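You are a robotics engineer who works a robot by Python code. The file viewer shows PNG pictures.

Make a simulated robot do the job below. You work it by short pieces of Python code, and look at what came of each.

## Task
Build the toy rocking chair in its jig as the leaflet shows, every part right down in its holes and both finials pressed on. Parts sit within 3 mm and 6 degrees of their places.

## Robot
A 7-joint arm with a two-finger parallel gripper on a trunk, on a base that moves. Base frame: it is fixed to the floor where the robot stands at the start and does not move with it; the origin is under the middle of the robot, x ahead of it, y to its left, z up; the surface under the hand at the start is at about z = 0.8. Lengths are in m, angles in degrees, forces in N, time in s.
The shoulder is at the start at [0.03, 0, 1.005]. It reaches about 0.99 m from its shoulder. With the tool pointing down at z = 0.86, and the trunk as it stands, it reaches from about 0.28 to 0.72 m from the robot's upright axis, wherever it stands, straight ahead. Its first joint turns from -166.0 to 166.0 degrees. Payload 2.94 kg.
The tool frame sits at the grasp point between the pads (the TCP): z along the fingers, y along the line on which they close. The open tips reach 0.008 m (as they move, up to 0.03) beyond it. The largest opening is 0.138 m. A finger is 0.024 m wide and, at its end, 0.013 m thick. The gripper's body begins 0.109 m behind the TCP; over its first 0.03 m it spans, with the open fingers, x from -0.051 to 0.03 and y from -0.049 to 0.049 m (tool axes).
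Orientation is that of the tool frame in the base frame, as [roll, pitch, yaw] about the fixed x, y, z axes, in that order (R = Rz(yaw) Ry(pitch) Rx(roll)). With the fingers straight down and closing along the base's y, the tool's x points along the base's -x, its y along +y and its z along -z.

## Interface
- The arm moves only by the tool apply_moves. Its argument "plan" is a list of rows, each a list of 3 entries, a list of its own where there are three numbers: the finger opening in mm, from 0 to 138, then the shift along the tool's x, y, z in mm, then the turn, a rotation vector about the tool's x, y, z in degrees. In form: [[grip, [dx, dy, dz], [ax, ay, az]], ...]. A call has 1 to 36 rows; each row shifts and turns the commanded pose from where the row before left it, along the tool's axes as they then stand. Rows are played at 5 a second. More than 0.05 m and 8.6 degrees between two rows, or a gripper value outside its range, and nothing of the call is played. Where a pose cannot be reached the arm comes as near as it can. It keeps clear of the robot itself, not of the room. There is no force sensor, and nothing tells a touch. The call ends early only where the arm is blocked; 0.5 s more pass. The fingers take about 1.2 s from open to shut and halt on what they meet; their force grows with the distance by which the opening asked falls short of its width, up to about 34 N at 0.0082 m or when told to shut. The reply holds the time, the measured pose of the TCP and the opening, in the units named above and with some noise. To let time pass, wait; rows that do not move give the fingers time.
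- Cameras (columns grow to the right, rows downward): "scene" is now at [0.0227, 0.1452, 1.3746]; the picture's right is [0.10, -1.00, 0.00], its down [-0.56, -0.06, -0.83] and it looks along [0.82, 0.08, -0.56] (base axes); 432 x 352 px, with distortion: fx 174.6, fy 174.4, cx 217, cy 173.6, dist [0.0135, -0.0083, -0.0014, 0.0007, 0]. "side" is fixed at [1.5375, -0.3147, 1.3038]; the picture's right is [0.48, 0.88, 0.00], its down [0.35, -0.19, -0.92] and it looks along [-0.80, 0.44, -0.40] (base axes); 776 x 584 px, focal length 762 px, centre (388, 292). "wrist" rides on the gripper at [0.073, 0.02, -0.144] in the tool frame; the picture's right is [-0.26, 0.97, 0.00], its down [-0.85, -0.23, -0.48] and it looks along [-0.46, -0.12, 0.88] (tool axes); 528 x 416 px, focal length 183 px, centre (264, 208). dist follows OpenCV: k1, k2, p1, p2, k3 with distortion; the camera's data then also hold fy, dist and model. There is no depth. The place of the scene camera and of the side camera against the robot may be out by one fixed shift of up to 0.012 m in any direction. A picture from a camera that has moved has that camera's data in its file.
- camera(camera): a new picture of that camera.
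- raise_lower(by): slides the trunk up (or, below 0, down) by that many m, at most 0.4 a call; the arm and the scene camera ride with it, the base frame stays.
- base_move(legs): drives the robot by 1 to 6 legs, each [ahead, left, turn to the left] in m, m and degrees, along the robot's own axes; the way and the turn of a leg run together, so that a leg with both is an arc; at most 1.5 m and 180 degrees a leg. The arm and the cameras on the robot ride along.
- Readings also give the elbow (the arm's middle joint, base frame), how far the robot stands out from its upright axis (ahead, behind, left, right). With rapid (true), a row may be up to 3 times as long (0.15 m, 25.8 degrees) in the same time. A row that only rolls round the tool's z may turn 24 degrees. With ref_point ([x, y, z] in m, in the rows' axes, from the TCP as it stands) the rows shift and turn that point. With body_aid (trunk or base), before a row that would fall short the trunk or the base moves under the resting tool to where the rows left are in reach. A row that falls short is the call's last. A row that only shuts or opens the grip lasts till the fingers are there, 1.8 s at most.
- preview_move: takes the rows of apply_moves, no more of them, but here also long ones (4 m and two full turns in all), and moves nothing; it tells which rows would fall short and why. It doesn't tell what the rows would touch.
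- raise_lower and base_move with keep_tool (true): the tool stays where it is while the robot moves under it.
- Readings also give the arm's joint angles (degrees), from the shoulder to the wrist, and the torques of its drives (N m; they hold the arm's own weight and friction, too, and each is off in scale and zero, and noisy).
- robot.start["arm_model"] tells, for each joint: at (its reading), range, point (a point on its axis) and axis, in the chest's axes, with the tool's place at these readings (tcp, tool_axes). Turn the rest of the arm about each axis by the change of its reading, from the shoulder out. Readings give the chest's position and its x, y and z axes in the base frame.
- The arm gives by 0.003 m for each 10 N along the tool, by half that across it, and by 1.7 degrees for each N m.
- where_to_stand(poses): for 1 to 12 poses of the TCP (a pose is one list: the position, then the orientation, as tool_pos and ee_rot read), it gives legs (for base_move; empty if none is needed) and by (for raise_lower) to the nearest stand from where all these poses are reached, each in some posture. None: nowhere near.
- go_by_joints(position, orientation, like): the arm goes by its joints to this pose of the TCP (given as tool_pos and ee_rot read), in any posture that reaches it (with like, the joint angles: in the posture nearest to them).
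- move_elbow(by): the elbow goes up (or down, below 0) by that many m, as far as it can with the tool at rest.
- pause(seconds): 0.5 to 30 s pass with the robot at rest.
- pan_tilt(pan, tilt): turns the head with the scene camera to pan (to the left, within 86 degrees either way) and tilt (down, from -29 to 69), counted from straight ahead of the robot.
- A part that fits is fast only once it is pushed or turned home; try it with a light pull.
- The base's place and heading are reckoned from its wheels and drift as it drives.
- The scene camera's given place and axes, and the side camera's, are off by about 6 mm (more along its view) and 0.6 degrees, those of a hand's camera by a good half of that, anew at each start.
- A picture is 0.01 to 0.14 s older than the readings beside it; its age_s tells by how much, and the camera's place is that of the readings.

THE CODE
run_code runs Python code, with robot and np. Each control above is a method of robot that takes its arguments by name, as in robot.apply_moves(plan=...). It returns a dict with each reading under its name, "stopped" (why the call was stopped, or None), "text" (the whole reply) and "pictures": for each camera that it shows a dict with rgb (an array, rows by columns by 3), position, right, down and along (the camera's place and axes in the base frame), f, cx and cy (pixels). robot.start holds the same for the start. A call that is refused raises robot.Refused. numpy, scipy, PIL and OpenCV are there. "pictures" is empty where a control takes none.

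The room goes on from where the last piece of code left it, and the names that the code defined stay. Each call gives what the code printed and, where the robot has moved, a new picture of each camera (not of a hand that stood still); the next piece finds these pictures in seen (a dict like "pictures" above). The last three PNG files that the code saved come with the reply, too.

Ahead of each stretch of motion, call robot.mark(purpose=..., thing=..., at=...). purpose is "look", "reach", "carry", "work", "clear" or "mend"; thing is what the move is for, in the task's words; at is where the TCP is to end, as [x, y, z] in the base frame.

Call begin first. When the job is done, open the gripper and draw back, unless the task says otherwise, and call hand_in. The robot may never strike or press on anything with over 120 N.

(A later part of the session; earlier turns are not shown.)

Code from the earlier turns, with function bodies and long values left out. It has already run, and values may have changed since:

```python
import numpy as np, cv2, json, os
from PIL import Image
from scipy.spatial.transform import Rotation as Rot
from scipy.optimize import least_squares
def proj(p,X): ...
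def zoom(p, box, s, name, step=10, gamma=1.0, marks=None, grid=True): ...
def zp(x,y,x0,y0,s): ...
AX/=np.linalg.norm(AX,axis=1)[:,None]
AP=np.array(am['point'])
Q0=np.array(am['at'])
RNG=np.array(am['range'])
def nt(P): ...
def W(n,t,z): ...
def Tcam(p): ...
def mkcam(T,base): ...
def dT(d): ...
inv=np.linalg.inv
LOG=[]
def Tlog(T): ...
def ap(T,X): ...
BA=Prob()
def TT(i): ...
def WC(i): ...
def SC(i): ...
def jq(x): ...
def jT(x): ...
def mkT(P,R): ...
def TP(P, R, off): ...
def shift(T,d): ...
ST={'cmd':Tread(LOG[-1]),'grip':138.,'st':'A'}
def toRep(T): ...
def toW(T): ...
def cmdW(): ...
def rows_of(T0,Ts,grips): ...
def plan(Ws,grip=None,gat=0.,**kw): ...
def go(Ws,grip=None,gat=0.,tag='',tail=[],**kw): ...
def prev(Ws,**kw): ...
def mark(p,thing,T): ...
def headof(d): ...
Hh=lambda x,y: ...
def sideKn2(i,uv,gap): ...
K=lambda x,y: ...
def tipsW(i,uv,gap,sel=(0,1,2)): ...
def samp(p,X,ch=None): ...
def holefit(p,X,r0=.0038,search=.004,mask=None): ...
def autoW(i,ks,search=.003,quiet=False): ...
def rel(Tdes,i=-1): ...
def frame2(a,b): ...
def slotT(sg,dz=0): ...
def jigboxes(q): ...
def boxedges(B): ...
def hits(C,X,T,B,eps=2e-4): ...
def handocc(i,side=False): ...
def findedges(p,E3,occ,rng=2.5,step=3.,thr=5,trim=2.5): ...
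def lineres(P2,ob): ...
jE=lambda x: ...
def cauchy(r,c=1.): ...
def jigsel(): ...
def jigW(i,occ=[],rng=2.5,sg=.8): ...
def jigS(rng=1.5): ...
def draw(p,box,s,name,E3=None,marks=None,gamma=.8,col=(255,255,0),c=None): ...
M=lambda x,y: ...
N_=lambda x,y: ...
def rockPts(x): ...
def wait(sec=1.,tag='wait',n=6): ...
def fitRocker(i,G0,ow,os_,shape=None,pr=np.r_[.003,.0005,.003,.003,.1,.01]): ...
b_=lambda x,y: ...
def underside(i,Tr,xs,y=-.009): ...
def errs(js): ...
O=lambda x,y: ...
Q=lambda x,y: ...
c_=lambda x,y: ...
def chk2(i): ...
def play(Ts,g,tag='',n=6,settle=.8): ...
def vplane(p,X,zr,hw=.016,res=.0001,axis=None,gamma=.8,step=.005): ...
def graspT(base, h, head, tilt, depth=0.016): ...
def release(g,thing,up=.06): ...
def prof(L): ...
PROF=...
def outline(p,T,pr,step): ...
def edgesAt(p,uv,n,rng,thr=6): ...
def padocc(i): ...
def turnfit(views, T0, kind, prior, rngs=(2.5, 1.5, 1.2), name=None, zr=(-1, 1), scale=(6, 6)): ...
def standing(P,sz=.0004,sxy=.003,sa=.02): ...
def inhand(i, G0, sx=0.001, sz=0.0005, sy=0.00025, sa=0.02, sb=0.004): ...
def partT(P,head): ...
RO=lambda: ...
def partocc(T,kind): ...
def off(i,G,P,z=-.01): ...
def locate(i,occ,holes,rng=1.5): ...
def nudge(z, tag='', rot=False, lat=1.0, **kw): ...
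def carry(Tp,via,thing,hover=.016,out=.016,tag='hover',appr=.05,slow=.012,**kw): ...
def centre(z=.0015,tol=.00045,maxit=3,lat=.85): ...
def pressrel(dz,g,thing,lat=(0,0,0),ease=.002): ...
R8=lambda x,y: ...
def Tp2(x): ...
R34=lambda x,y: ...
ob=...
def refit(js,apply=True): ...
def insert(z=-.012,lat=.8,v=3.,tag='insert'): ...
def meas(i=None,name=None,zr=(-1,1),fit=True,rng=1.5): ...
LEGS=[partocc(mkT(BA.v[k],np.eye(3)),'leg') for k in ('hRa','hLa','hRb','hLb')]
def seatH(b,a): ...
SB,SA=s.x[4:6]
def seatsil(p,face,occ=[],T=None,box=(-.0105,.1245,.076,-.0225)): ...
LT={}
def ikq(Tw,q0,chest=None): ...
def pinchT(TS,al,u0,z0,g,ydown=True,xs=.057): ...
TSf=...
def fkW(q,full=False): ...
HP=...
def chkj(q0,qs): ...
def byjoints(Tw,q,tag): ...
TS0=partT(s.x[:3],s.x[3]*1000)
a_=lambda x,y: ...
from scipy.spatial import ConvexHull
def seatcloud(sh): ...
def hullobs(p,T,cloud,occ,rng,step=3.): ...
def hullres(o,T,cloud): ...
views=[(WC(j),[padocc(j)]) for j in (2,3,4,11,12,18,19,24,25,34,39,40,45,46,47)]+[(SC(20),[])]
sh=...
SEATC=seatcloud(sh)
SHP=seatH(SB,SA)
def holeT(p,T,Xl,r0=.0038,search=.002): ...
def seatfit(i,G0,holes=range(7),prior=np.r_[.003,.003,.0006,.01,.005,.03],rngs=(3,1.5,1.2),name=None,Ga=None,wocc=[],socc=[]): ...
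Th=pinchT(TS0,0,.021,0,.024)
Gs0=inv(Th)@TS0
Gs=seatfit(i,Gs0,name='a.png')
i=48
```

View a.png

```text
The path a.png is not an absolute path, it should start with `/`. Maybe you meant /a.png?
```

```python
import os; print(os.getcwd())
np.set_printoptions(suppress=True,linewidth=160)
e=LOG[48]; print(e.keys())
Image.fromarray(np.hstack([cv2.resize(SC(48)['rgb'],(1035,779),interpolation=cv2.INTER_CUBIC), cv2.resize(WC(48)['rgb'],(989,779),interpolation=cv2.INTER_CUBIC)])).save('a.png')
Tj=jT(BA.v['jig'])
TSf=Tj@mkT([-.057-.00015,.00025,.0552+.0643+.024],np.eye(3))
Tp=TSf@inv(Gs); print('Tp',nt(Tp[:3,3]),Tp.round(3))
print('tips',[ap(LT[k],[0,0,.074]).round(4) for k in LT], PROF['leg'])
```

```text
9  0.079]
 [ 0.001 -1.    -0.014  0.934]
 [ 0.     0.     0.     1.   ]]
tips [array([ 0.9275, -0.0619,  0.9319]), array([ 1.0095, -0.0263,  0.9316]), array([0.8839, 0.0405, 0.9314]), array([0.9666, 0.076 , 0.9317])] (array([-0.01   , -0.00975, -0.0095 , -0.00925, -0.009  , -0.00875, -0.0085 , -0.00825, -0.008  , -0.00775, -0.0075 , -0.00725, -0.007  , -0.00675, -0.0065 ,
       -0.00625, -0.006  , -0.00575, -0.0055 , -0.00525, -0.005  , -0.00475, -0.0045 , -0.00425, -0.004  , -0.00375, -0.0035 , -0.00325, -0.003  , -0.00275,
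       -0.0025 , -0.00225, -0.002  , -0.00175, -0.0015 , -0.00125, -0.001  , -0.00075, -0.0005 , -0.00025,  0.     ,  0.00025,  0.0005 ,  0.00075,  0.001  ,
        0.00125,  0.0015 ,  0.00175,  0.002  ,  0.00225,  0.0025 ,  0.00275,  0.003  ,  0.00325,  0.0035 ,  0.00375,  0.004  ,  0.00425,  0.0045 ,  0.00475,
        0.005  ,  0.00525,  0.0055 ,  0.00575,  0.006  ,  0.00625,  0.0065 ,  0.00675,  0.007  ,  0.00725,  0.0075 ,  0.00775,  0.008  ,  0.00825,  0.0085 ,
        0.00875,  0.009  ,  0.00925,  0.0095 ,  0.00975,  0.01   ,  0.01025,  0.0105 ,  0.01075,  0.011  ,  0.01125,  0.0115 ,  0.01175,  0.012  ,  0.01225,
        0.0125 ,  0.01275,  0.013  ,  0.01325,  0.0135 ,  0.01375,  0.014  ,  0.01425,  0.0145 ,  0.01475,  0.015  ,  0.01525,  0.0155 ,  0.01575,  0.016  ,
        0.01625,  0.0165 ,  0.01675,  0.017  ,  0.01725,  0.0175 ,  0.01775,  0.018  ,  0.01825,  0.0185 ,  0.01875,  0.019  ,  0.01925,  0.0195 ,  0.01975,
        0.02   ,  0.02025,  0.0205 ,  0.02075,  0.021  ,  0.02125,  0.0215 ,  0.02175,  0.022  ,  0.02225,  0.0225 ,  0.02275,  0.023  ,  0.02325,  0.0235 ,
        0.02375,  0.024  ,  0.02425,  0.0245 ,  0.02475,  0.025  ,  0.02525,  0.0255 ,  0.02575,  0.026  ,  0.02625,  0.0265 ,  0.02675,  0.027  ,  0.02725,
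        0.0275 ,  0.02775,  0.028  ,  0.02825,  0.0285 ,  0.02875,  0.029  ,  0.02925,  0.0295 ,  0.02975,  0.03   ,  0.03025,  0.0305 ,  0.03075,  0.031  ,
        0.03125,  0.0315 ,  0.03175,  0.032  ,  0.03225,  0.0325 ,  0.03275,  0.033  ,  0.03325,  0.0335 ,  0.03375,  0.034  ,  0.03425,  0.0345 ,  0.03475,
        0.035  ,  0.03525,  0.0355 ,  0.03575,  0.036  ,  0.03625,  0.0365 ,  0.03675,  0.037  ,  0.03725,  0.0375 ,  0.03775,  0.038  ,  0.03825,  0.0385 ,
        0.03875,  0.039  ,  0.03925,  0.0395 ,  0.03975,  0.04   ,  0.04025,  0.0405 ,  0.04075,  0.041  ,  0.04125,  0.0415 ,  0.04175,  0.042  ,  0.04225,
        0.0425 ,  0.04275,  0.043  ,  0.04325,  0.0435 ,  0.04375,  0.044  ,  0.04425,  0.0445 ,  0.04475,  0.045  ,  0.04525,  0.0455 ,  0.04575,  0.046  ,
        0.04625,  0.0465 ,  0.04675,  0.047  ,  0.04725,  0.0475 ,  0.04775,  0.048  ,  0.04825,  0.0485 ,  0.04875,  0.049  ,  0.04925,  0.0495 ,  0.04975,
        0.05   ,  0.05025,  0.0505 ,  0.05075,  0.051  ,  0.05125,  0.0515 ,  0.05175,  0.052  ,  0.05225,  0.0525 ,  0.05275,  0.053  ,  0.05325,  0.0535 ,
        0.05375,  0.054  ,  0.05425,  0.0545 ,  0.05475,  0.055  ,  0.05525,  0.0555 ,  0.05575,  0.056  ,  0.05625,  0.0565 ,  0.05675,  0.057  ,  0.05725,
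        0.0575 ,  0.05775,  0.058  ,  0.05825,  0.0585 ,  0.05875,  0.059  ,  0.05925,  0.0595 ,  0.05975,  0.06   ,  0.06025,  0.0605 ,  0.06075,  0.061  ,
        0.06125,  0.0615 ,  0.06175,  0.062  ,  0.06225,  0.0625 ,  0.06275,  0.063  ,  0.06325,  0.0635 ,  0.06375,  0.064  ,  0.06425,  0.0645 ,  0.06475,
        0.065  ,  0.06525,  0.0655 ,  0.06575,  0.066  ,  0.06625,  0.0665 ,  0.06675,  0.067  ,  0.06725,  0.0675 ,  0.06775,  0.068  ,  0.06825,  0.0685 ,
        0.06875,  0.069  ,  0.06925,  0.0695 ,  0.06975,  0.07   ,  0.07025,  0.0705 ,  0.07075,  0.071  ,  0.07125,  0.0715 ,  0.07175,  0.072  ,  0.07225,
        0.0725 ,  0.07275,  0.073  ,  0.07325,  0.0735 ,  0.07375,  0.074  ]), array([0.0028    , 0.002975  , 0.00315   , 0.003325  , 0.0035    , 0.0035    , 0.0035    , 0.0035    , 0.0035    , 0.0035    , 0.0035    , 0.0035    ,
       0.0035    , 0.0035    , 0.0035    , 0.0035    , 0.0035    , 0.0035    , 0.0035    , 0.0035    , 0.0035    , 0.0035    , 0.0035    , 0.0035    ,
       0.0035    , 0.0035    , 0.0035    , 0.0035    , 0.0035    , 0.0035    , 0.0035    , 0.0035    , 0.0035    , 0.0035    , 0.0035    , 0.0035    ,
       0.0035    , 0.0035    , 0.0035    , 0.0035    , 0.0074    , 0.0074    , 0.0074    , 0.0074    , 0.0074    , 0.0074    , 0.0074    , 0.0074    ,
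       0.0074    , 0.0074    , 0.0074    , 0.00726667, 0.00713333, 0.007     , 0.00686667, 0.00673333, 0.0066    , 0.00646667, 0.00633333, 0.0062    ,
       0.00606667, 0.00593333, 0.0058    , 0.00595833, 0.00611667, 0.006275  , 0.00643333, 0.00659167, 0.00675   , 0.00690833, 0.00706667, 0.007225  ,
       0.00738333, 0.00754167, 0.0077    , 0.0077625 , 0.007825  , 0.0078875 , 0.00795   , 0.0080125 , 0.008075  , 0.0081375 , 0.0082    , 0.0081375 ,
       0.008075  , 0.0080125 , 0.00795   , 0.0078875 , 0.007825  , 0.0077625 , 0.0077    , 0.00754167, 0.00738333, 0.007225  , 0.00706667, 0.00690833,
       0.00675   , 0.00659167, 0.00643333, 0.006275  , 0.00611667, 0.00595833, 0.0058    , 0.00586667, 0.00593333, 0.006     , 0.00606667, 0.00613333,
       0.0062    , 0.00626667, 0.00633333, 0.0064    , 0.00646667, 0.00653333, 0.0066    , 0.00666667, 0.00673333, 0.0068    , 0.00686667, 0.00693333,
       0.007     , 0.0070375 , 0.007075  , 0.0071125 , 0.00715   , 0.0071875 , 0.007225  , 0.0072625 , 0.0073    , 0.0073375 , 0.007375  , 0.0074125 ,
       0.00745   , 0.0074875 , 0.007525  , 0.0075625 , 0.0076    , 0.0076375 , 0.007675  , 0.0077125 , 0.00775   , 0.0077875 , 0.007825  , 0.0078625 ,
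       0.0079    , 0.0079125 , 0.007925  , 0.0079375 , 0.00795   , 0.0079625 , 0.007975  , 0.0079875 , 0.008     , 0.0080125 , 0.008025  , 0.0080375 ,
       0.00805   , 0.0080625 , 0.008075  , 0.0080875 , 0.0081    , 0.0081125 , 0.008125  , 0.0081375 , 0.00815   , 0.0081625 , 0.008175  , 0.0081875 ,
       0.0082    , 0.0082125 , 0.008225  , 0.0082375 , 0.00825   , 0.0082375 , 0.008225  , 0.0082125 , 0.0082    , 0.0081875 , 0.008175  , 0.0081625 ,
       0.00815   , 0.0081375 , 0.008125  , 0.0081125 , 0.0081    , 0.0080875 , 0.008075  , 0.0080625 , 0.00805   , 0.0080375 , 0.008025  , 0.0080125 ,
       0.008     , 0.0079875 , 0.007975  , 0.0079625 , 0.00795   , 0.0079375 , 0.007925  , 0.0079125 , 0.0079    , 0.0078875 , 0.007875  , 0.0078625 ,
       0.00785   , 0.0078375 , 0.007825  , 0.0078125 , 0.0078    , 0.00771667, 0.00763333, 0.00755   , 0.00746667, 0.00738333, 0.0073    , 0.00721667,
       0.00713333, 0.00705   , 0.00696667, 0.00688333, 0.0068    , 0.00671667, 0.00663333, 0.00655   , 0.00646667, 0.00638333, 0.0063    , 0.00621667,
       0.00613333, 0.00605   , 0.00596667, 0.00588333, 0.0058    , 0.00593571, 0.00607143, 0.00620714, 0.00634286, 0.00647857, 0.00661429, 0.00675   ,
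       0.00688571, 0.00702143, 0.00715714, 0.00729286, 0.00742857, 0.00756429, 0.0077    , 0.0077625 , 0.007825  , 0.0078875 , 0.00795   , 0.0080125 ,
       0.008075  , 0.0081375 , 0.0082    , 0.0081375 , 0.008075  , 0.0080125 , 0.00795   , 0.0078875 , 0.007825  , 0.0077625 , 0.0077    , 0.00754167,
       0.00738333, 0.007225  , 0.00706667, 0.00690833, 0.00675   , 0.00659167, 0.00643333, 0.006275  , 0.00611667, 0.00595833, 0.0058    , 0.00593333,
       0.00606667, 0.0062    , 0.00633333, 0.00646667, 0.0066    , 0.00673333, 0.00686667, 0.007     , 0.00713333, 0.00726667, 0.0074    , 0.0074    ,
       0.0074    , 0.0074    , 0.0074    , 0.0074    , 0.0074    , 0.0074    , 0.0074    , 0.0074    , 0.0074    , 0.0035    , 0.0035    , 0.0035    ,
       0.0035    , 0.0035    , 0.0035    , 0.0035    , 0.0035    , 0.0035    , 0.0035    , 0.0035    , 0.0035    , 0.0035    , 0.0035    , 0.0035    ,
       0.0035    , 0.0035    , 0.0035    , 0.0035    , 0.0035    , 0.0035    , 0.0035    , 0.0035    , 0.0035    , 0.0035    , 0.0035    , 0.0035    ,
       0.0035    , 0.0035    , 0.0035    , 0.0035    , 0.0035    , 0.0035    , 0.0035    , 0.0035    , 0.0035    , 0.003325  , 0.00315   , 0.002975  ,
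       0.0028    ]))
at 169 s; pictures: none, as the robot has not moved
```

```python
T0=cmdW(); Th=shift(Tp,[0,0,.01+.012])   # seat underside 12 mm over the tenon tips
from scipy.spatial.transform import Slerp
def mid(Ta,Tb,f,pv):
    Rm=Slerp([0,1],Rot.from_matrix([Ta[:3,:3],Tb[:3,:3]]))(f).as_matrix(); P=(1-f)*ap(Ta,pv)+f*ap(Tb,pv); return TP(P,Rm,pv)
pv=np.array([0,0,-.2])
Tup=shift(T0,W(.01,0,.085))
vias=[Tup]+[shift(mid(shift(T0,W(.03,0,.125)),shift(Th,[0,0,.035]),f,pv),W(.03*np.sin(np.pi*f),0,0)) for f in (.15,.4,.65,.85)]+[shift(Th,[0,0,.03]),Th]
Ts,g=plan(vias,v=36,w=6.5,vend=8)
q=np.array(ST['r']['joint angles'])
for T in Ts:
    Tw=toW(T); S=np.array([nt(p) for p in ap(Tw@Gs,SEATC)]); H=np.array([nt(p) for p in ap(Tw,HP)]); q,e_=ikq(Tw,q)
    print('seat n %.3f..%.3f t %.3f..%.3f zmin %.3f | hand n %.3f t %.3f..%.3f zmin %.3f'%(S[:,0].min(),S[:,0].max(),S[:,1].min(),S[:,1].max(),S[:,2].min(),H[:,0].min(),H[:,1].min(),H[:,1].max(),H[:,2].min()),q.round(0),round(e_,1))
prev(vias,v=36,w=6.5,vend=8)
Image.fromarray(np.hstack([cv2.resize(SC(48)['rgb'],(1035,779),interpolation=cv2.INTER_CUBIC), cv2.resize(WC(48)['rgb'],(989,779),interpolation=cv2.INTER_CUBIC)])).save('a.png')
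```

```text
seat n 0.512..0.670 t 0.048..0.190 zmin 0.847 | hand n 0.629 t 0.069..0.218 zmin 0.848 [ -34.  118.    0.   45. -127.  -65.  -12.] 213.0
seat n 0.514..0.672 t 0.048..0.190 zmin 0.870 | hand n 0.631 t 0.069..0.218 zmin 0.870 [ -32.  118.    0.   45. -130.  -63.  -11.] 209.2
seat n 0.519..0.678 t 0.043..0.186 zmin 0.903 | hand n 0.636 t 0.068..0.216 zmin 0.904 [ -30.  118.    0.   44. -134.  -62.   -8.] 202.6
seat n 0.526..0.689 t 0.022..0.171 zmin 0.928 | hand n 0.645 t 0.058..0.210 zmin 0.929 [ -30.  118.    0.   43. -136.  -60.   -8.] 195.1
seat n 0.535..0.706 t -0.014..0.144 zmin 0.946 | hand n 0.657 t 0.041..0.197 zmin 0.946 [ -32.  118.    0.   42. -136.  -57.   -9.] 187.3
seat n 0.545..0.725 t -0.057..0.111 zmin 0.957 | hand n 0.670 t 0.020..0.182 zmin 0.956 [ -36.  118.    0.   41. -135.  -55.  -11.] 180.3
seat n 0.556..0.743 t -0.102..0.076 zmin 0.963 | hand n 0.683 t -0.014..0.165 zmin 0.960 [ -40.  118.    0.   40. -134.  -53.  -14.] 175.0
seat n 0.568..0.761 t -0.147..0.039 zmin 0.964 | hand n 0.695 t -0.050..0.150 zmin 0.959 [ -44.  118.    0.   39. -133.  -52.  -17.] 171.2
seat n 0.581..0.779 t -0.191..0.001 zmin 0.965 | hand n 0.708 t -0.086..0.140 zmin 0.958 [ -49.  118.    0.   38. -131.  -50.  -20.] 167.8
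seat n 0.598..0.797 t -0.232..-0.036 zmin 0.966 | hand n 0.722 t -0.120..0.129 zmin 0.957 [ -53.  118.    0.   37. -130.  -49.  -22.] 164.2
seat n 0.618..0.817 t -0.271..-0.072 zmin 0.968 | hand n 0.737 t -0.152..0.117 zmin 0.957 [ -57.  118.    0.   36. -129.  -47.  -25.] 160.2
seat n 0.640..0.836 t -0.306..-0.108 zmin 0.969 | hand n 0.754 t -0.182..0.103 zmin 0.956 [ -61.  118.    0.   35. -128.  -46.  -28.] 156.2
seat n 0.664..0.855 t -0.339..-0.142 zmin 0.971 | hand n 0.771 t -0.211..0.087 zmin 0.955 [ -65.  118.    0.   34. -127.  -44.  -31.] 152.2
seat n 0.689..0.874 t -0.367..-0.174 zmin 0.972 | hand n 0.775 t -0.237..0.070 zmin 0.953 [ -69.  118.    0.   34. -126.  -43.  -34.] 147.9
seat n 0.716..0.893 t -0.391..-0.205 zmin 0.974 | hand n 0.775 t -0.260..0.053 zmin 0.950 [ -73.  118.    0.   33. -125.  -41.  -38.] 143.4
seat n 0.745..0.910 t -0.411..-0.233 zmin 0.975 | hand n 0.776 t -0.280..0.033 zmin 0.947 [ -76.  118.    0.   33. -124.  -40.  -41.] 139.1
seat n 0.774..0.927 t -0.426..-0.259 zmin 0.974 | hand n 0.777 t -0.297..0.013 zmin 0.942 [ -80.  118.    0.   33. -123.  -38.  -46.] 135.0
seat n 0.796..0.940 t -0.435..-0.277 zmin 0.970 | hand n 0.779 t -0.309..-0.003 zmin 0.934 [ -82.  118.    0.   33. -121.  -37.  -49.] 133.0
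seat n 0.804..0.944 t -0.439..-0.283 zmin 0.958 | hand n 0.779 t -0.313..-0.009 zmin 0.921 [ -84.  118.    0.   33. -118.  -37.  -52.] 135.9
seat n 0.805..0.945 t -0.439..-0.283 zmin 0.947 | hand n 0.779 t -0.313..-0.010 zmin 0.909 [ -85.  118.    0.   34. -117.  -37.  -53.] 139.7
seat n 0.805..0.945 t -0.439..-0.283 zmin 0.942 | hand n 0.779 t -0.313..-0.010 zmin 0.904 [ -85.  118.    0.   34. -116.  -37.  -54.] 141.3
21 every row is in reach
at 169 s; pictures: scene, wrist, side
```

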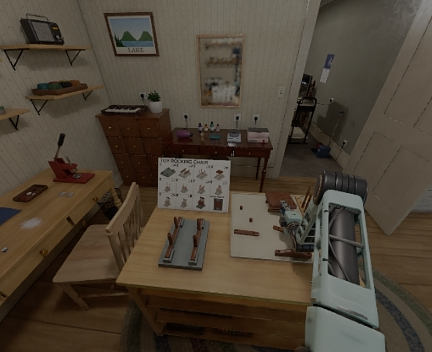

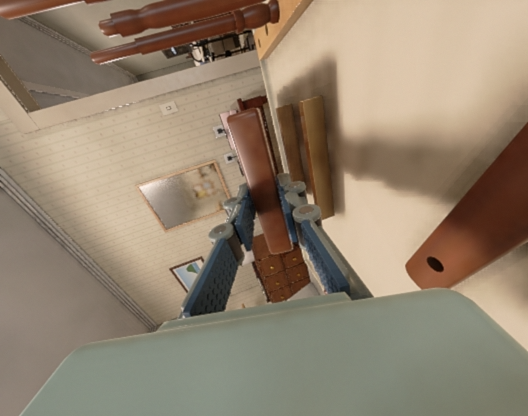

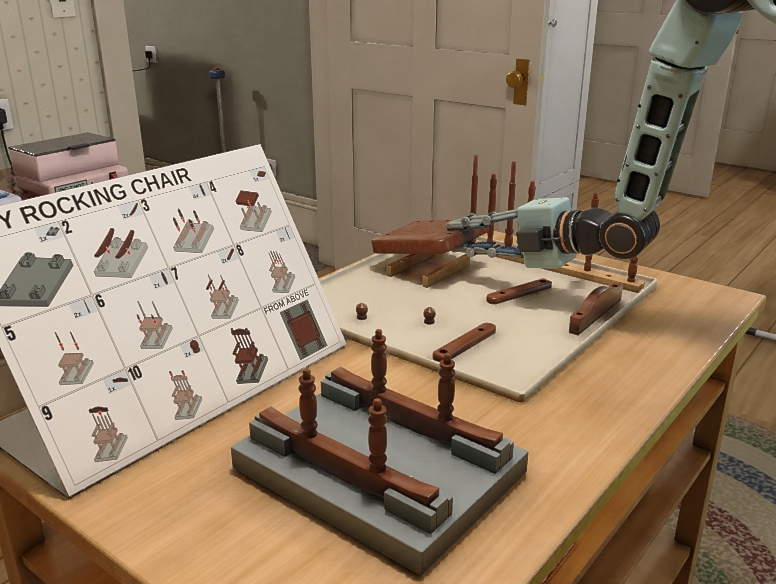

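```python
print(ST['r']['joint angles'],ST['r']['chest position'],ST['r']['chest axes']); print(RNG)
print(nt(fkW(np.array(ST['r']['joint angles']))[:3,3]), nt(cmdW()[:3,3]))
print(ikq(cmdW(),np.array(ST['r']['joint angles'])))
```

```text
[18.4, 69.4, -0.6, 100.0, -21.1, -66.3, -85.4] [1.2408, 0.464, 1.1939] [[-0.9393, -0.3432, -0.0004], [0.3432, -0.9393, 0.0001], [-0.0004, -0.0001, 1.0]]
[[-164.  164.]
 [ -84.  118.]
 [-147.  147.]
 [   2.  147.]
 [-164.  164.]
 [-115.  115.]
 [-172.  172.]]
[ 1.52842784 -0.03943251  0.90676064] [0.66644423 0.11944053 0.88581517]
(array([ -34.1164366 ,  118.        ,    0.00378925,   44.66099192, -126.54105251,  -65.02766353,  -12.76459847]), np.float64(214.41506360242798))
at 169 s; pictures: none, as the robot has not moved
```

```python
am=robot.start['arm_model']; print({k:(v if k!='joints' else '...') for k,v in am.items()} if isinstance(am,dict) else type(am))
TK0=mkT(np.array(am['tcp']),np.array(am['tool_axes']).T)
def fk(q,full=False):
    T=np.eye(4); pts=[]
    for i in range(7):
        pts.append(T[:3,:3]@AP[i]+T[:3,3])
        R=Rot.from_rotvec(AX[i]*np.radians(q[i]-Q0[i])).as_matrix(); M=np.eye(4); M[:3,:3]=R; M[:3,3]=AP[i]-R@AP[i]; T=T@M
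    return (T@TK0,np.array(pts)) if full else T@TK0
print(fkW(np.array(ST['r']['joint angles'])).round(3), cmdW().round(3))
# which globals do my helpers rely on?
import types
used=set()
def names(c):
    s=set(c.co_names)
    for k in c.co_consts:
        if isinstance(k,types.CodeType): s|=names(k)
    return s
for k,v in list(globals().items()):
    if isinstance(v,types.FunctionType) and v.__globals__ is globals():
        for n_ in names(v.__code__):
            if n_ in globals() and not isinstance(globals()[n_],(types.FunctionType,types.ModuleType,type)) and len(n_)<=3: used.add((n_,k))
d_={}
for a_,b_ in used: d_.setdefault(a_,[]).append(b_)
print({k:v[:4] for k,v in d_.items()})
```

```text
{'at': [-18.41, 3.51, 8.72, 98.44, -0.53, 78.1, 27.22], 'range': [[-164.0, 164.0], [-84.0, 118.0], [-147.0, 147.0], [2.0, 147.0], [-164.0, 164.0], [-115.0, 115.0], [-172.0, 172.0]], 'point': [[0.03, 0.0, -0.14], [0.03, 0.0, 0.0], [0.0363, 0.0021, 0.1078], [0.0813, 0.0225, 0.3573], [0.1852, 0.0756, 0.3676], [0.3922, 0.1822, 0.3185], [0.3922, 0.1822, 0.2485]], 'axis': [[0.0, 0.0, -1.0], [-0.3157, 0.9488, 0.0], [0.0581, 0.0193, 0.9981], [-0.4557, 0.8901, 0.0093], [0.8701, 0.4476, -0.2064], [-0.4574, 0.8892, 0.0003], [-0.0002, 0.0002, -1.0]], 'slides': [False, False, False, False, False, False, False], 'tcp': [0.3922, 0.1822, 0.0465], 'tool_axes': [[-1.0, -0.0001, 0.0002], [-0.0001, 1.0, 0.0002], [-0.0002, 0.0002, -1.0]]}
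[[-0.407  0.221 -0.886  0.567]
 [ 0.914  0.096 -0.395  0.368]
 [-0.002 -0.97  -0.241  0.885]
 [ 0.     0.     0.     1.   ]] [[-0.405  0.213 -0.889  0.568]
 [ 0.914  0.094 -0.394  0.369]
 [ 0.    -0.972 -0.233  0.886]
 [ 0.     0.     0.     1.   ]]
{'BA': ['jigW', 'toW', 'slotT', 'sideKn'], 'HP': ['chkj'], 'T': ['ikq', 'play', 'errs', 'byjoints'], 'CUR': ['centre', 'nudge', 'meas', 'insert'], 'tv': ['nt', 'W', 'orthoNT'], 'zv': ['orthoNT', 'frame2', 'nudge', 'vplane'], 'ST': ['play', 'insert', 'prev', 'ikq'], 'AP': ['fk'], 'HE0': ['rs'], 'HEG': ['HE', 'obsW', 'obsJig', 'tipsW'], 'LOG': ['play', 'errs', 'byjoints', 'handocc'], 'inv': ['Tread', 'holeT', 'meas', 'snap'], 'G1': ['chk2'], 'H': ['panel'], 'sd': ['report'], 'TIP': ['graspT'], 'wr0': ['res', 'rs'], 'RNG': ['ikq'], 'Q0': ['fk'], 'nv': ['W', 'orthoNT', 'nt'], 'TS0': ['seatsil'], 'x': ['refit', 'turnfit', 'fitRocker', 'ikq'], 'RB': ['RO', 'chk2'], 'SHP': ['seatfit'], 'X': ['refit'], 'EI': ['boxedges'], 'puv': ['rs'], 'ow': ['chk2'], 'TK0': ['fk'], 'AX': ['fk']}
at 169 s; pictures: none, as the robot has not moved
```

```python
Tc0=cmdW()
vias=[shift(Tc0,W(.015,0,.085))]+[shift(mid(shift(Tc0,W(.04,0,.13)),shift(Th,[0,0,.035]),f,pv),W(.05*np.sin(np.pi*f),0,0)) for f in (.15,.4,.65,.85)]+[shift(Th,[0,0,.03]),Th]
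Ts,g=plan(vias,v=36,w=6.5,vend=6)
q=np.array(ST['r']['joint angles'])
for T_ in Ts:
    Tw=toW(T_); S_=np.array([nt(p) for p in ap(Tw@Gs,SEATC)]); H_=np.array([nt(p) for p in ap(Tw,HP)]); q,e_=ikq(Tw,q)
    m=S_[:,1]<-.15; cl=(S_[m,0]-(.655-(S_[m,2]-.802)*.57)).min() if m.any() else 9
    print('seat t %.3f..%.3f zmin %.3f leaflet %.3f| hand t %.3f..%.3f zmin %.3f'%(S_[:,1].min(),S_[:,1].max(),S_[:,2].min(),cl,H_[:,1].min(),H_[:,1].max(),H_[:,2].min()),q.round(0),round(e_,1))
prev(vias,v=36,w=6.5,vend=6)
```

```text
seat t 0.048..0.190 zmin 0.847 leaflet 9.000| hand t 0.069..0.218 zmin 0.848 [ 19.  68.  -0. 101. -21. -67. -86.] 0.0
seat t 0.048..0.190 zmin 0.869 leaflet 9.000| hand t 0.069..0.218 zmin 0.870 [ 19.  65.  -0. 104. -21. -66. -86.] 0.0
seat t 0.043..0.186 zmin 0.902 leaflet 9.000| hand t 0.068..0.216 zmin 0.903 [ 19.  59.  -0. 109. -23. -66. -85.] 0.0
seat t 0.023..0.172 zmin 0.928 leaflet 9.000| hand t 0.059..0.210 zmin 0.928 [ 20.  55.  -0. 113. -25. -66. -84.] 0.0
seat t -0.009..0.148 zmin 0.947 leaflet 9.000| hand t 0.043..0.199 zmin 0.946 [ 20.  52.   0. 117. -30. -68. -84.] 0.0
seat t -0.050..0.117 zmin 0.959 leaflet 9.000| hand t 0.024..0.185 zmin 0.958 [ 20.  50.   0. 120. -35. -70. -83.] 0.0
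seat t -0.092..0.083 zmin 0.966 leaflet 9.000| hand t -0.006..0.168 zmin 0.963 [ 19.  49.   0. 122. -40. -72. -83.] 0.0
seat t -0.137..0.047 zmin 0.968 leaflet 9.000| hand t -0.042..0.152 zmin 0.963 [ 19.  50.   0. 123. -45. -74. -83.] 0.0
seat t -0.181..0.010 zmin 0.968 leaflet 0.107| hand t -0.077..0.142 zmin 0.962 [ 18.  51.   0. 123. -50. -76. -83.] 0.0
seat t -0.222..-0.027 zmin 0.969 leaflet 0.135| hand t -0.111..0.132 zmin 0.961 [ 17.  52.   0. 122. -55. -78. -83.] 0.0
seat t -0.261..-0.063 zmin 0.970 leaflet 0.080| hand t -0.144..0.120 zmin 0.959 [ 15.  53.   0. 121. -60. -79. -82.] 0.0
seat t -0.297..-0.098 zmin 0.971 leaflet 0.101| hand t -0.175..0.107 zmin 0.958 [ 14.  54.   0. 120. -64. -81. -82.] 0.0
seat t -0.331..-0.133 zmin 0.972 leaflet 0.124| hand t -0.204..0.091 zmin 0.957 [ 12.  55.   0. 118. -69. -82. -81.] 0.0
seat t -0.360..-0.166 zmin 0.973 leaflet 0.147| hand t -0.230..0.075 zmin 0.955 [ 10.  57.   0. 115. -73. -83. -80.] 0.0
seat t -0.385..-0.197 zmin 0.975 leaflet 0.170| hand t -0.254..0.057 zmin 0.952 [  8.  58.   0. 112. -78. -84. -79.] 0.0
seat t -0.406..-0.226 zmin 0.975 leaflet 0.195| hand t -0.275..0.038 zmin 0.949 [  6.  60.   0. 108. -82. -86. -77.] 0.0
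seat t -0.422..-0.251 zmin 0.975 leaflet 0.217| hand t -0.292..0.019 zmin 0.945 [  4.  62.   0. 104. -86. -87. -75.] 0.0
seat t -0.432..-0.270 zmin 0.973 leaflet 0.235| hand t -0.304..0.003 zmin 0.939 [  2.  64.   0. 100. -89. -88. -74.] 0.0
seat t -0.437..-0.280 zmin 0.966 leaflet 0.242| hand t -0.311..-0.007 zmin 0.929 [  2.  66.   0.  97. -91. -89. -73.] 0.0
seat t -0.439..-0.283 zmin 0.955 leaflet 0.238| hand t -0.313..-0.009 zmin 0.917 [  1.  68.   0.  96. -92. -90. -73.] 0.0
seat t -0.439..-0.283 zmin 0.946 leaflet 0.233| hand t -0.313..-0.010 zmin 0.908 [  1.  69.   0.  95. -92. -90. -74.] 0.0
seat t -0.439..-0.283 zmin 0.942 leaflet 0.231| hand t -0.313..-0.010 zmin 0.904 [  1.  70.   0.  94. -92. -90. -74.] 0.0
22 every row is in reach
at 169 s; pictures: scene, wrist, side
```

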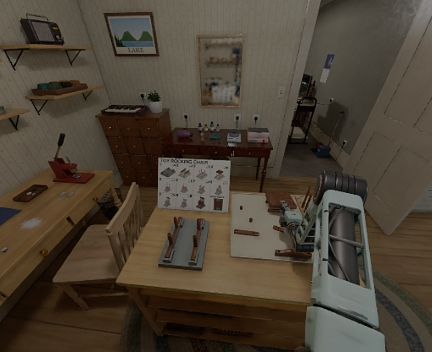

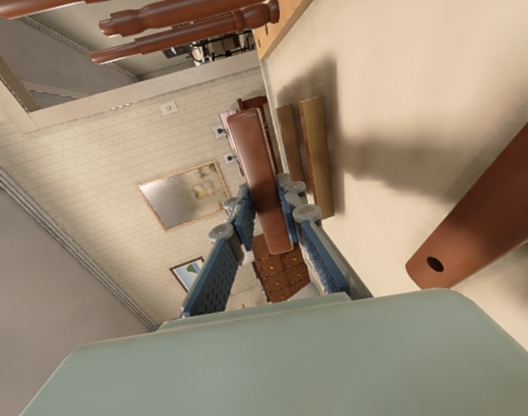

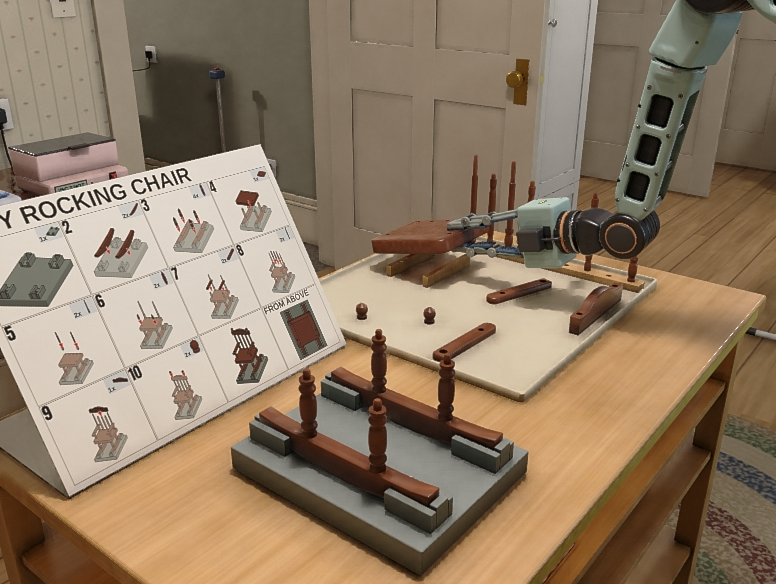

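```python
mark('carry','seat',Tp)
e=play(Ts,g,'seat hover')
```

```text
frame 49 seat hover rows 22 t 174.2 gap 0.0239 meas-cmd nt [-0.4  0.1 -0.2] [ 0.11  0.17 -0.22] q [3.6, 69.7, 3.0, 94.2, -93.5, -87.1, -73.8] tau [-0.61, -21.39, 3.49, -2.79, 0.81, -2.72, 0.01] chest z 1.1924
at 174 s; pictures: scene, wrist, side
```

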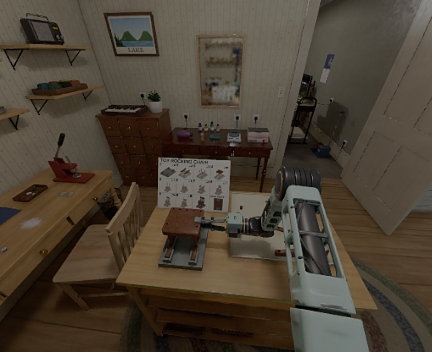

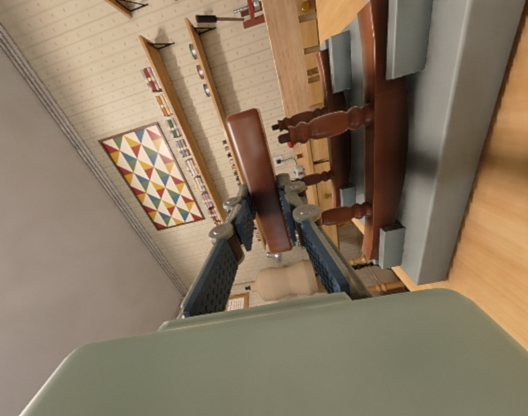

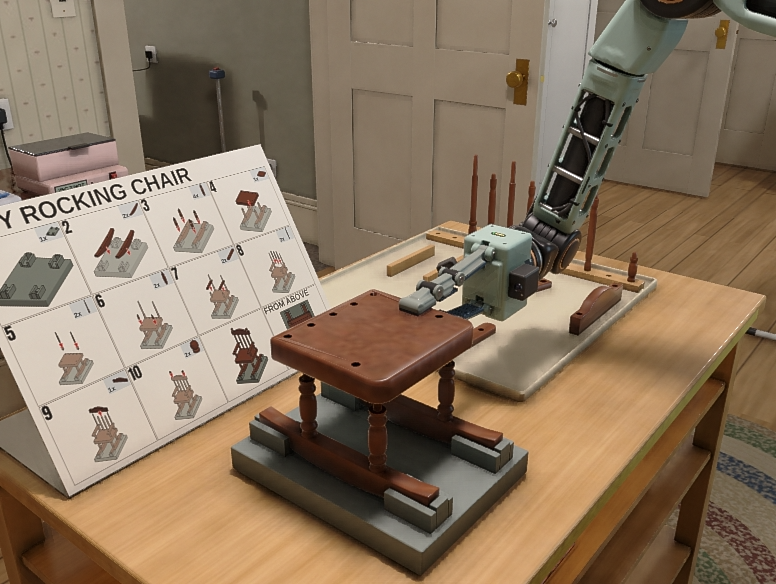

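```python
def seatocc(T,m=.002): return (T,[((-.0135-m,-.078-m,-.025-m),(.127+m,.078+m,m))])
i=49
print('f before',(BA.v['f49']*1000).round(2))
locate(i,RO()+list(LEGS)+[seatocc(TT(i)@Gs)],[],rng=2.5)
print('f after',(BA.v['f49']*1000).round(2))
G49=seatfit(i,Gs,name='a.png')
def seatoff(T):
    d=Tlog(inv(TSf@mkT([.057,0,-.024],np.eye(3)))@T@mkT([.057,0,-.024],np.eye(3))); print('seat-target (seat axes) mm',(d[:3]*1000).round(2),'deg',np.degrees(d[3:]).round(2)); return d
seatoff(TT(i)@Gs); seatoff(TT(i)@G49)
ob=jigW(i,RO()+list(LEGS)+[seatocc(TT(i)@Gs)],rng=1.5); print(len(ob))
zoom(WC(i),(200,0,528,310),3.2,'b.png',step=20,marks=np.vstack([ob[:,1:3]]+[proj(WC(i),ap(LT[k],[0,0,.074]))[None] for k in LT]) if ob.shape[1]>=3 else None,gamma=.8);
```

```text
f before [0. 0. 0. 0. 0. 0.]
Traceback (most recent call last):
  File "code84", line 4, in <module>
    locate(i,RO()+list(LEGS)+[seatocc(TT(i)@Gs)],[],rng=2.5)
             ~~^^
  File "code43", line 10, in <lambda>
    RO=lambda:[(slotT(1),RB),(slotT(-1),RB)]
                ~~~~~^^^
  File "code22", line 13, in slotT
    x=BA.v['jig']; q=jq(x); return jT(x)@mkT([0,sg*q['s'],q['H']+.028+dz],np.eye(3))
                     ~~^^^
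  File "code17", line 14, in jq
    def jq(x): return dict(zip(names+['zt'],x))
                               ~~~~~^~~~~~~
TypeError: unsupported operand type(s) for +: 'function' and 'list'
at 174 s; pictures: none, as the robot has not moved
```

```python
import re
names='cx cy yaw L W H s wi wo a0 a1 hw e0 he we'.split()
print(BA.worst())
i=49
locate(i,RO()+list(LEGS)+[seatocc(TT(i)@Gs)],[],rng=2.5)
print('f after',(BA.v['f49']*1000).round(2))
G49=seatfit(i,Gs,name='a.png')
def seatoff(T):
    d=Tlog(inv(TSf@mkT([.057,0,-.024],np.eye(3)))@T@mkT([.057,0,-.024],np.eye(3))); print('seat-target (seat axes) mm',(d[:3]*1000).round(2),'deg',np.degrees(d[3:]).round(2)); return d
seatoff(TT(i)@Gs); seatoff(TT(i)@G49)
ob=jigW(i,RO()+list(LEGS)+[seatocc(TT(i)@Gs)],rng=1.5); print(ob.shape,ob[:2])
```

```text
[(4.0, 'pad0'), (3.4, ('st', 2, 'tips')), (3.1, 'jigS'), (2.6, ('w', 30, 'hRb')), (2.5, ('s', 'hLb')), (2.2, ('kn', 6)), (2.1, 'f15'), (2.1, ('kn', 4))]
f after [ 1.28  1.07 -0.05 -0.33  1.44 -0.11]
seatfit [72, 115] [(0, [-0.0, -0.2]), (1, [-0.2, 0.0]), (2, [0.1, -0.1]), (3, [0.1, 0.0]), (4, [0.0, 0.0]), (5, [-0.1, 0.2]), (6, [0.1, 0.0])] sd [0.16 0.21 0.13 1.22 1.4  1.15] d [ 0.1 -0.7  0.8 -3.5 -2.9 -4.1]
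seat-target (seat axes) mm [-2.11  0.22 20.56] deg [ 0.12  0.18 -0.3 ]
seat-target (seat axes) mm [-2.25 -0.51 21.55] deg [-0.08  0.02 -0.54]
(75, 3) [[  3.         469.67537298   8.4302455 ]
 [  3.         466.51051395  25.08139638]]
at 174 s; pictures: a.png
```

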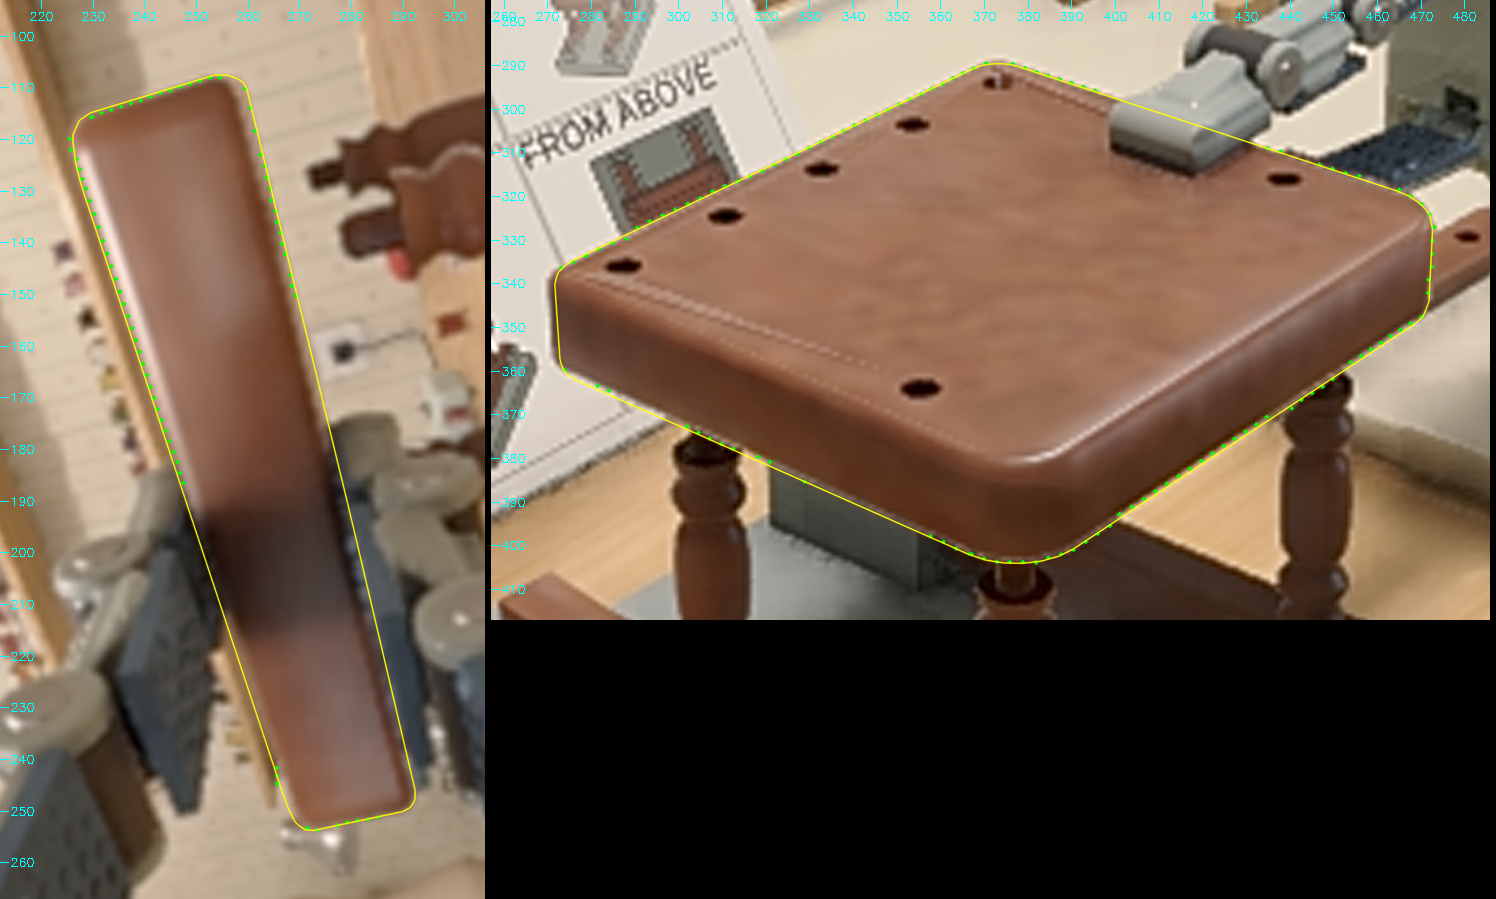

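```python
ims=[SC(j)['rgbf'] if 'rgbf' in SC(j) else SC(j)['rgb'] for j in (46,47,48)]
pp=dict(SC(48)); pp['rgbf']=np.mean(ims,0)
zoom(pp,(270,285,345,370),12,'a.png',step=5,gamma=.8)
print(jq(BA.v['jig'].round(4)))
```

```text
{'cx': np.float64(0.9471), 'cy': np.float64(0.0069), 'yaw': np.float64(0.4061), 'L': np.float64(0.1247), 'W': np.float64(0.0944), 'H': np.float64(0.0267), 's': np.float64(0.055), 'wi': np.float64(0.0097), 'wo': np.float64(0.0172), 'a0': np.float64(0.0654), 'a1': np.float64(0.1183), 'hw': np.float64(0.0208), 'e0': np.float64(0.1111), 'he': np.float64(0.0246), 'we': np.float64(0.0093), 'zt': np.float64(0.8021)}
at 174 s; pictures: a.png
```

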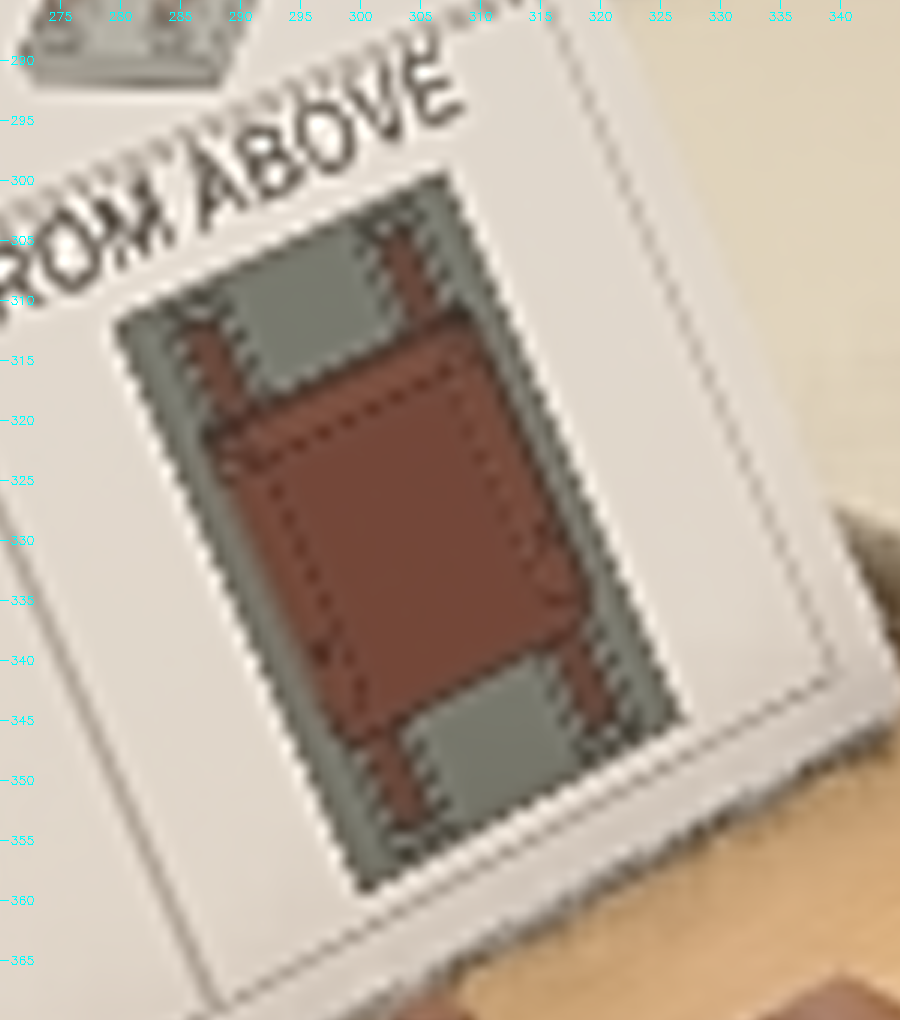

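```python
cs=np.array([zp(x,y,270,285,12) for x,y in [(112,322),(445,171),(685,718),(362,897)]],np.float32)
dst=np.array([(-94.4,-124.7),(94.4,-124.7),(94.4,124.7),(-94.4,124.7)],np.float32)
Hm_=cv2.getPerspectiveTransform(dst,cs)
xs_=np.arange(-110,110,.25); ys_=np.arange(-140,140,.25); X_,Y_=np.meshgrid(xs_,ys_); P_=np.stack([X_,Y_,np.ones_like(X_)],-1)@Hm_.T; uv_=(P_[...,:2]/P_[...,2:]).astype(np.float32)
R_=cv2.remap(pp['rgbf'].astype(np.float32),uv_[...,0],uv_[...,1],cv2.INTER_CUBIC)
Image.fromarray(np.clip(R_,0,255).astype(np.uint8)).save('a.png')
m_=np.abs(xs_)<30; pr_=R_[:,m_].mean(1)
for y_ in list(range(-134,-114,2))+list(range(-82,-40,2))+list(range(60,82,2))+list(range(116,136,2)):
    print(y_,pr_[np.argmin(abs(ys_-y_))].round(0),end='; ')
```

```text
-134 [225. 214. 202.]; -132 [233. 223. 210.]; -130 [236. 227. 215.]; -128 [215. 206. 195.]; -126 [165. 158. 146.]; -124 [114. 109.  97.]; -122 [90. 86. 75.]; -120 [90. 89. 77.]; -118 [97. 96. 85.]; -116 [100. 101.  89.]; -82 [100. 101.  90.]; -80 [101. 102.  91.]; -78 [104. 105.  93.]; -76 [110. 109.  99.]; -74 [111. 108.  98.]; -72 [98. 92. 82.]; -70 [77. 66. 56.]; -68 [63. 46. 36.]; -66 [63. 40. 30.]; -64 [75. 45. 34.]; -62 [88. 53. 41.]; -60 [99. 59. 46.]; -58 [104.  61.  47.]; -56 [105.  61.  47.]; -54 [103.  60.  46.]; -52 [97. 55. 41.]; -50 [88. 46. 33.]; -48 [84. 43. 31.]; -46 [88. 48. 36.]; -44 [94. 53. 42.]; -42 [97. 55. 43.]; 60 [95. 53. 40.]; 62 [93. 54. 41.]; 64 [89. 54. 41.]; 66 [80. 50. 38.]; 68 [71. 47. 36.]; 70 [74. 56. 45.]; 72 [89. 78. 66.]; 74 [104.  98.  87.]; 76 [109. 106.  94.]; 78 [105. 104.  92.]; 80 [101. 101.  89.]; 116 [96. 95. 83.]; 118 [93. 91. 79.]; 120 [86. 83. 71.]; 122 [87. 82. 70.]; 124 [115. 108.  96.]; 126 [170. 160. 148.]; 128 [217. 206. 193.]; 130 [233. 220. 207.]; 132 [224.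 212. 198.]; 134 [203. 190. 177.];
at 174 s; pictures: a.png
```

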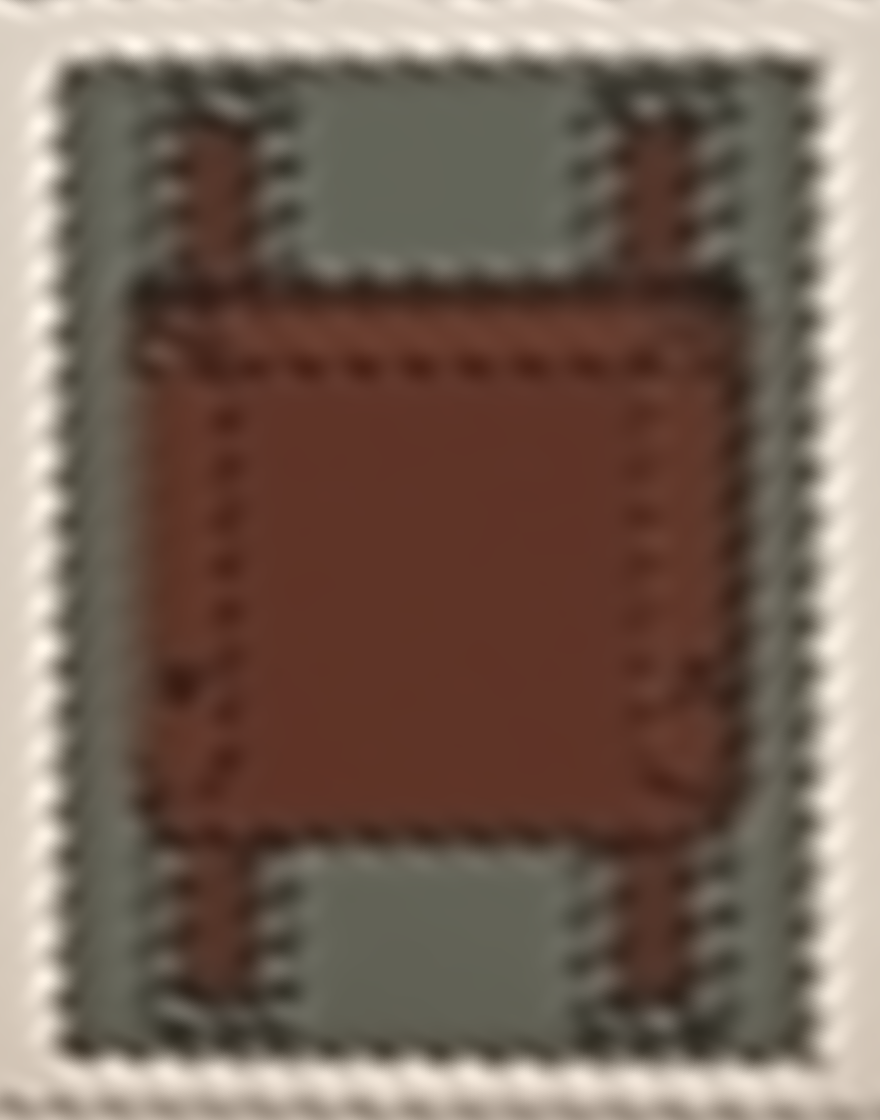

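```python
TSf=jT(BA.v['jig'])@mkT([-.05685,.00025,.0552+.0643+.024],np.eye(3))
Gs=G49.copy()
Tn=rel(shift(TSf,[0,0,.013])@inv(Gs))
print((Tlog(inv(cmdW())@Tn)*1000).round(1))
e=go([Tn],tag='seat low',v=4,acc=3)
i=len(LOG)-1
locate(i,RO()+list(LEGS)+[seatocc(TT(i)@Gs)],[],rng=2.5); print('f',(BA.v['f%d'%i]*1000).round(2))
G50=seatfit(i,Gs,name='a.png'); seatoff(TT(i)@Gs); seatoff(TT(i)@G50)
```

```text
[-1.8  8.4 -0.4 -1.3 -9.4  0.2]
frame 50 seat low rows 4 t 176.2 gap 0.0239 meas-cmd nt [-0.2 -0.2 -0. ] [-0.   -0.04 -0.22] q [3.6, 70.9, 2.9, 93.4, -94.0, -87.4, -74.2] tau [-0.3, -21.46, 3.74, -2.48, 0.76, -2.75, 0.01] chest z 1.1924
f [ 1.09  0.97 -0.32 -0.11  0.51 -0.42]
seatfit [84, 126] [(0, [0.0, -0.4]), (1, [-0.3, -0.1]), (2, [0.1, -0.1]), (3, [0.1, 0.0]), (4, [-0.0, 0.0]), (5, [-0.0, 0.2]), (6, [1.9, -0.1])] sd [0.15 0.22 0.13 1.3  1.49 1.29] d [ 0.2  0.5 -0.4 -0.4  2.8 -1. ]
seat-target (seat axes) mm [ 0.44 -0.1  13.43] deg [-0.12 -0.2   0.05]
seat-target (seat axes) mm [ 0.53  0.41 13.04] deg [-0.14 -0.04 -0.01]
at 176 s; pictures: scene, wrist, side, a.png
```

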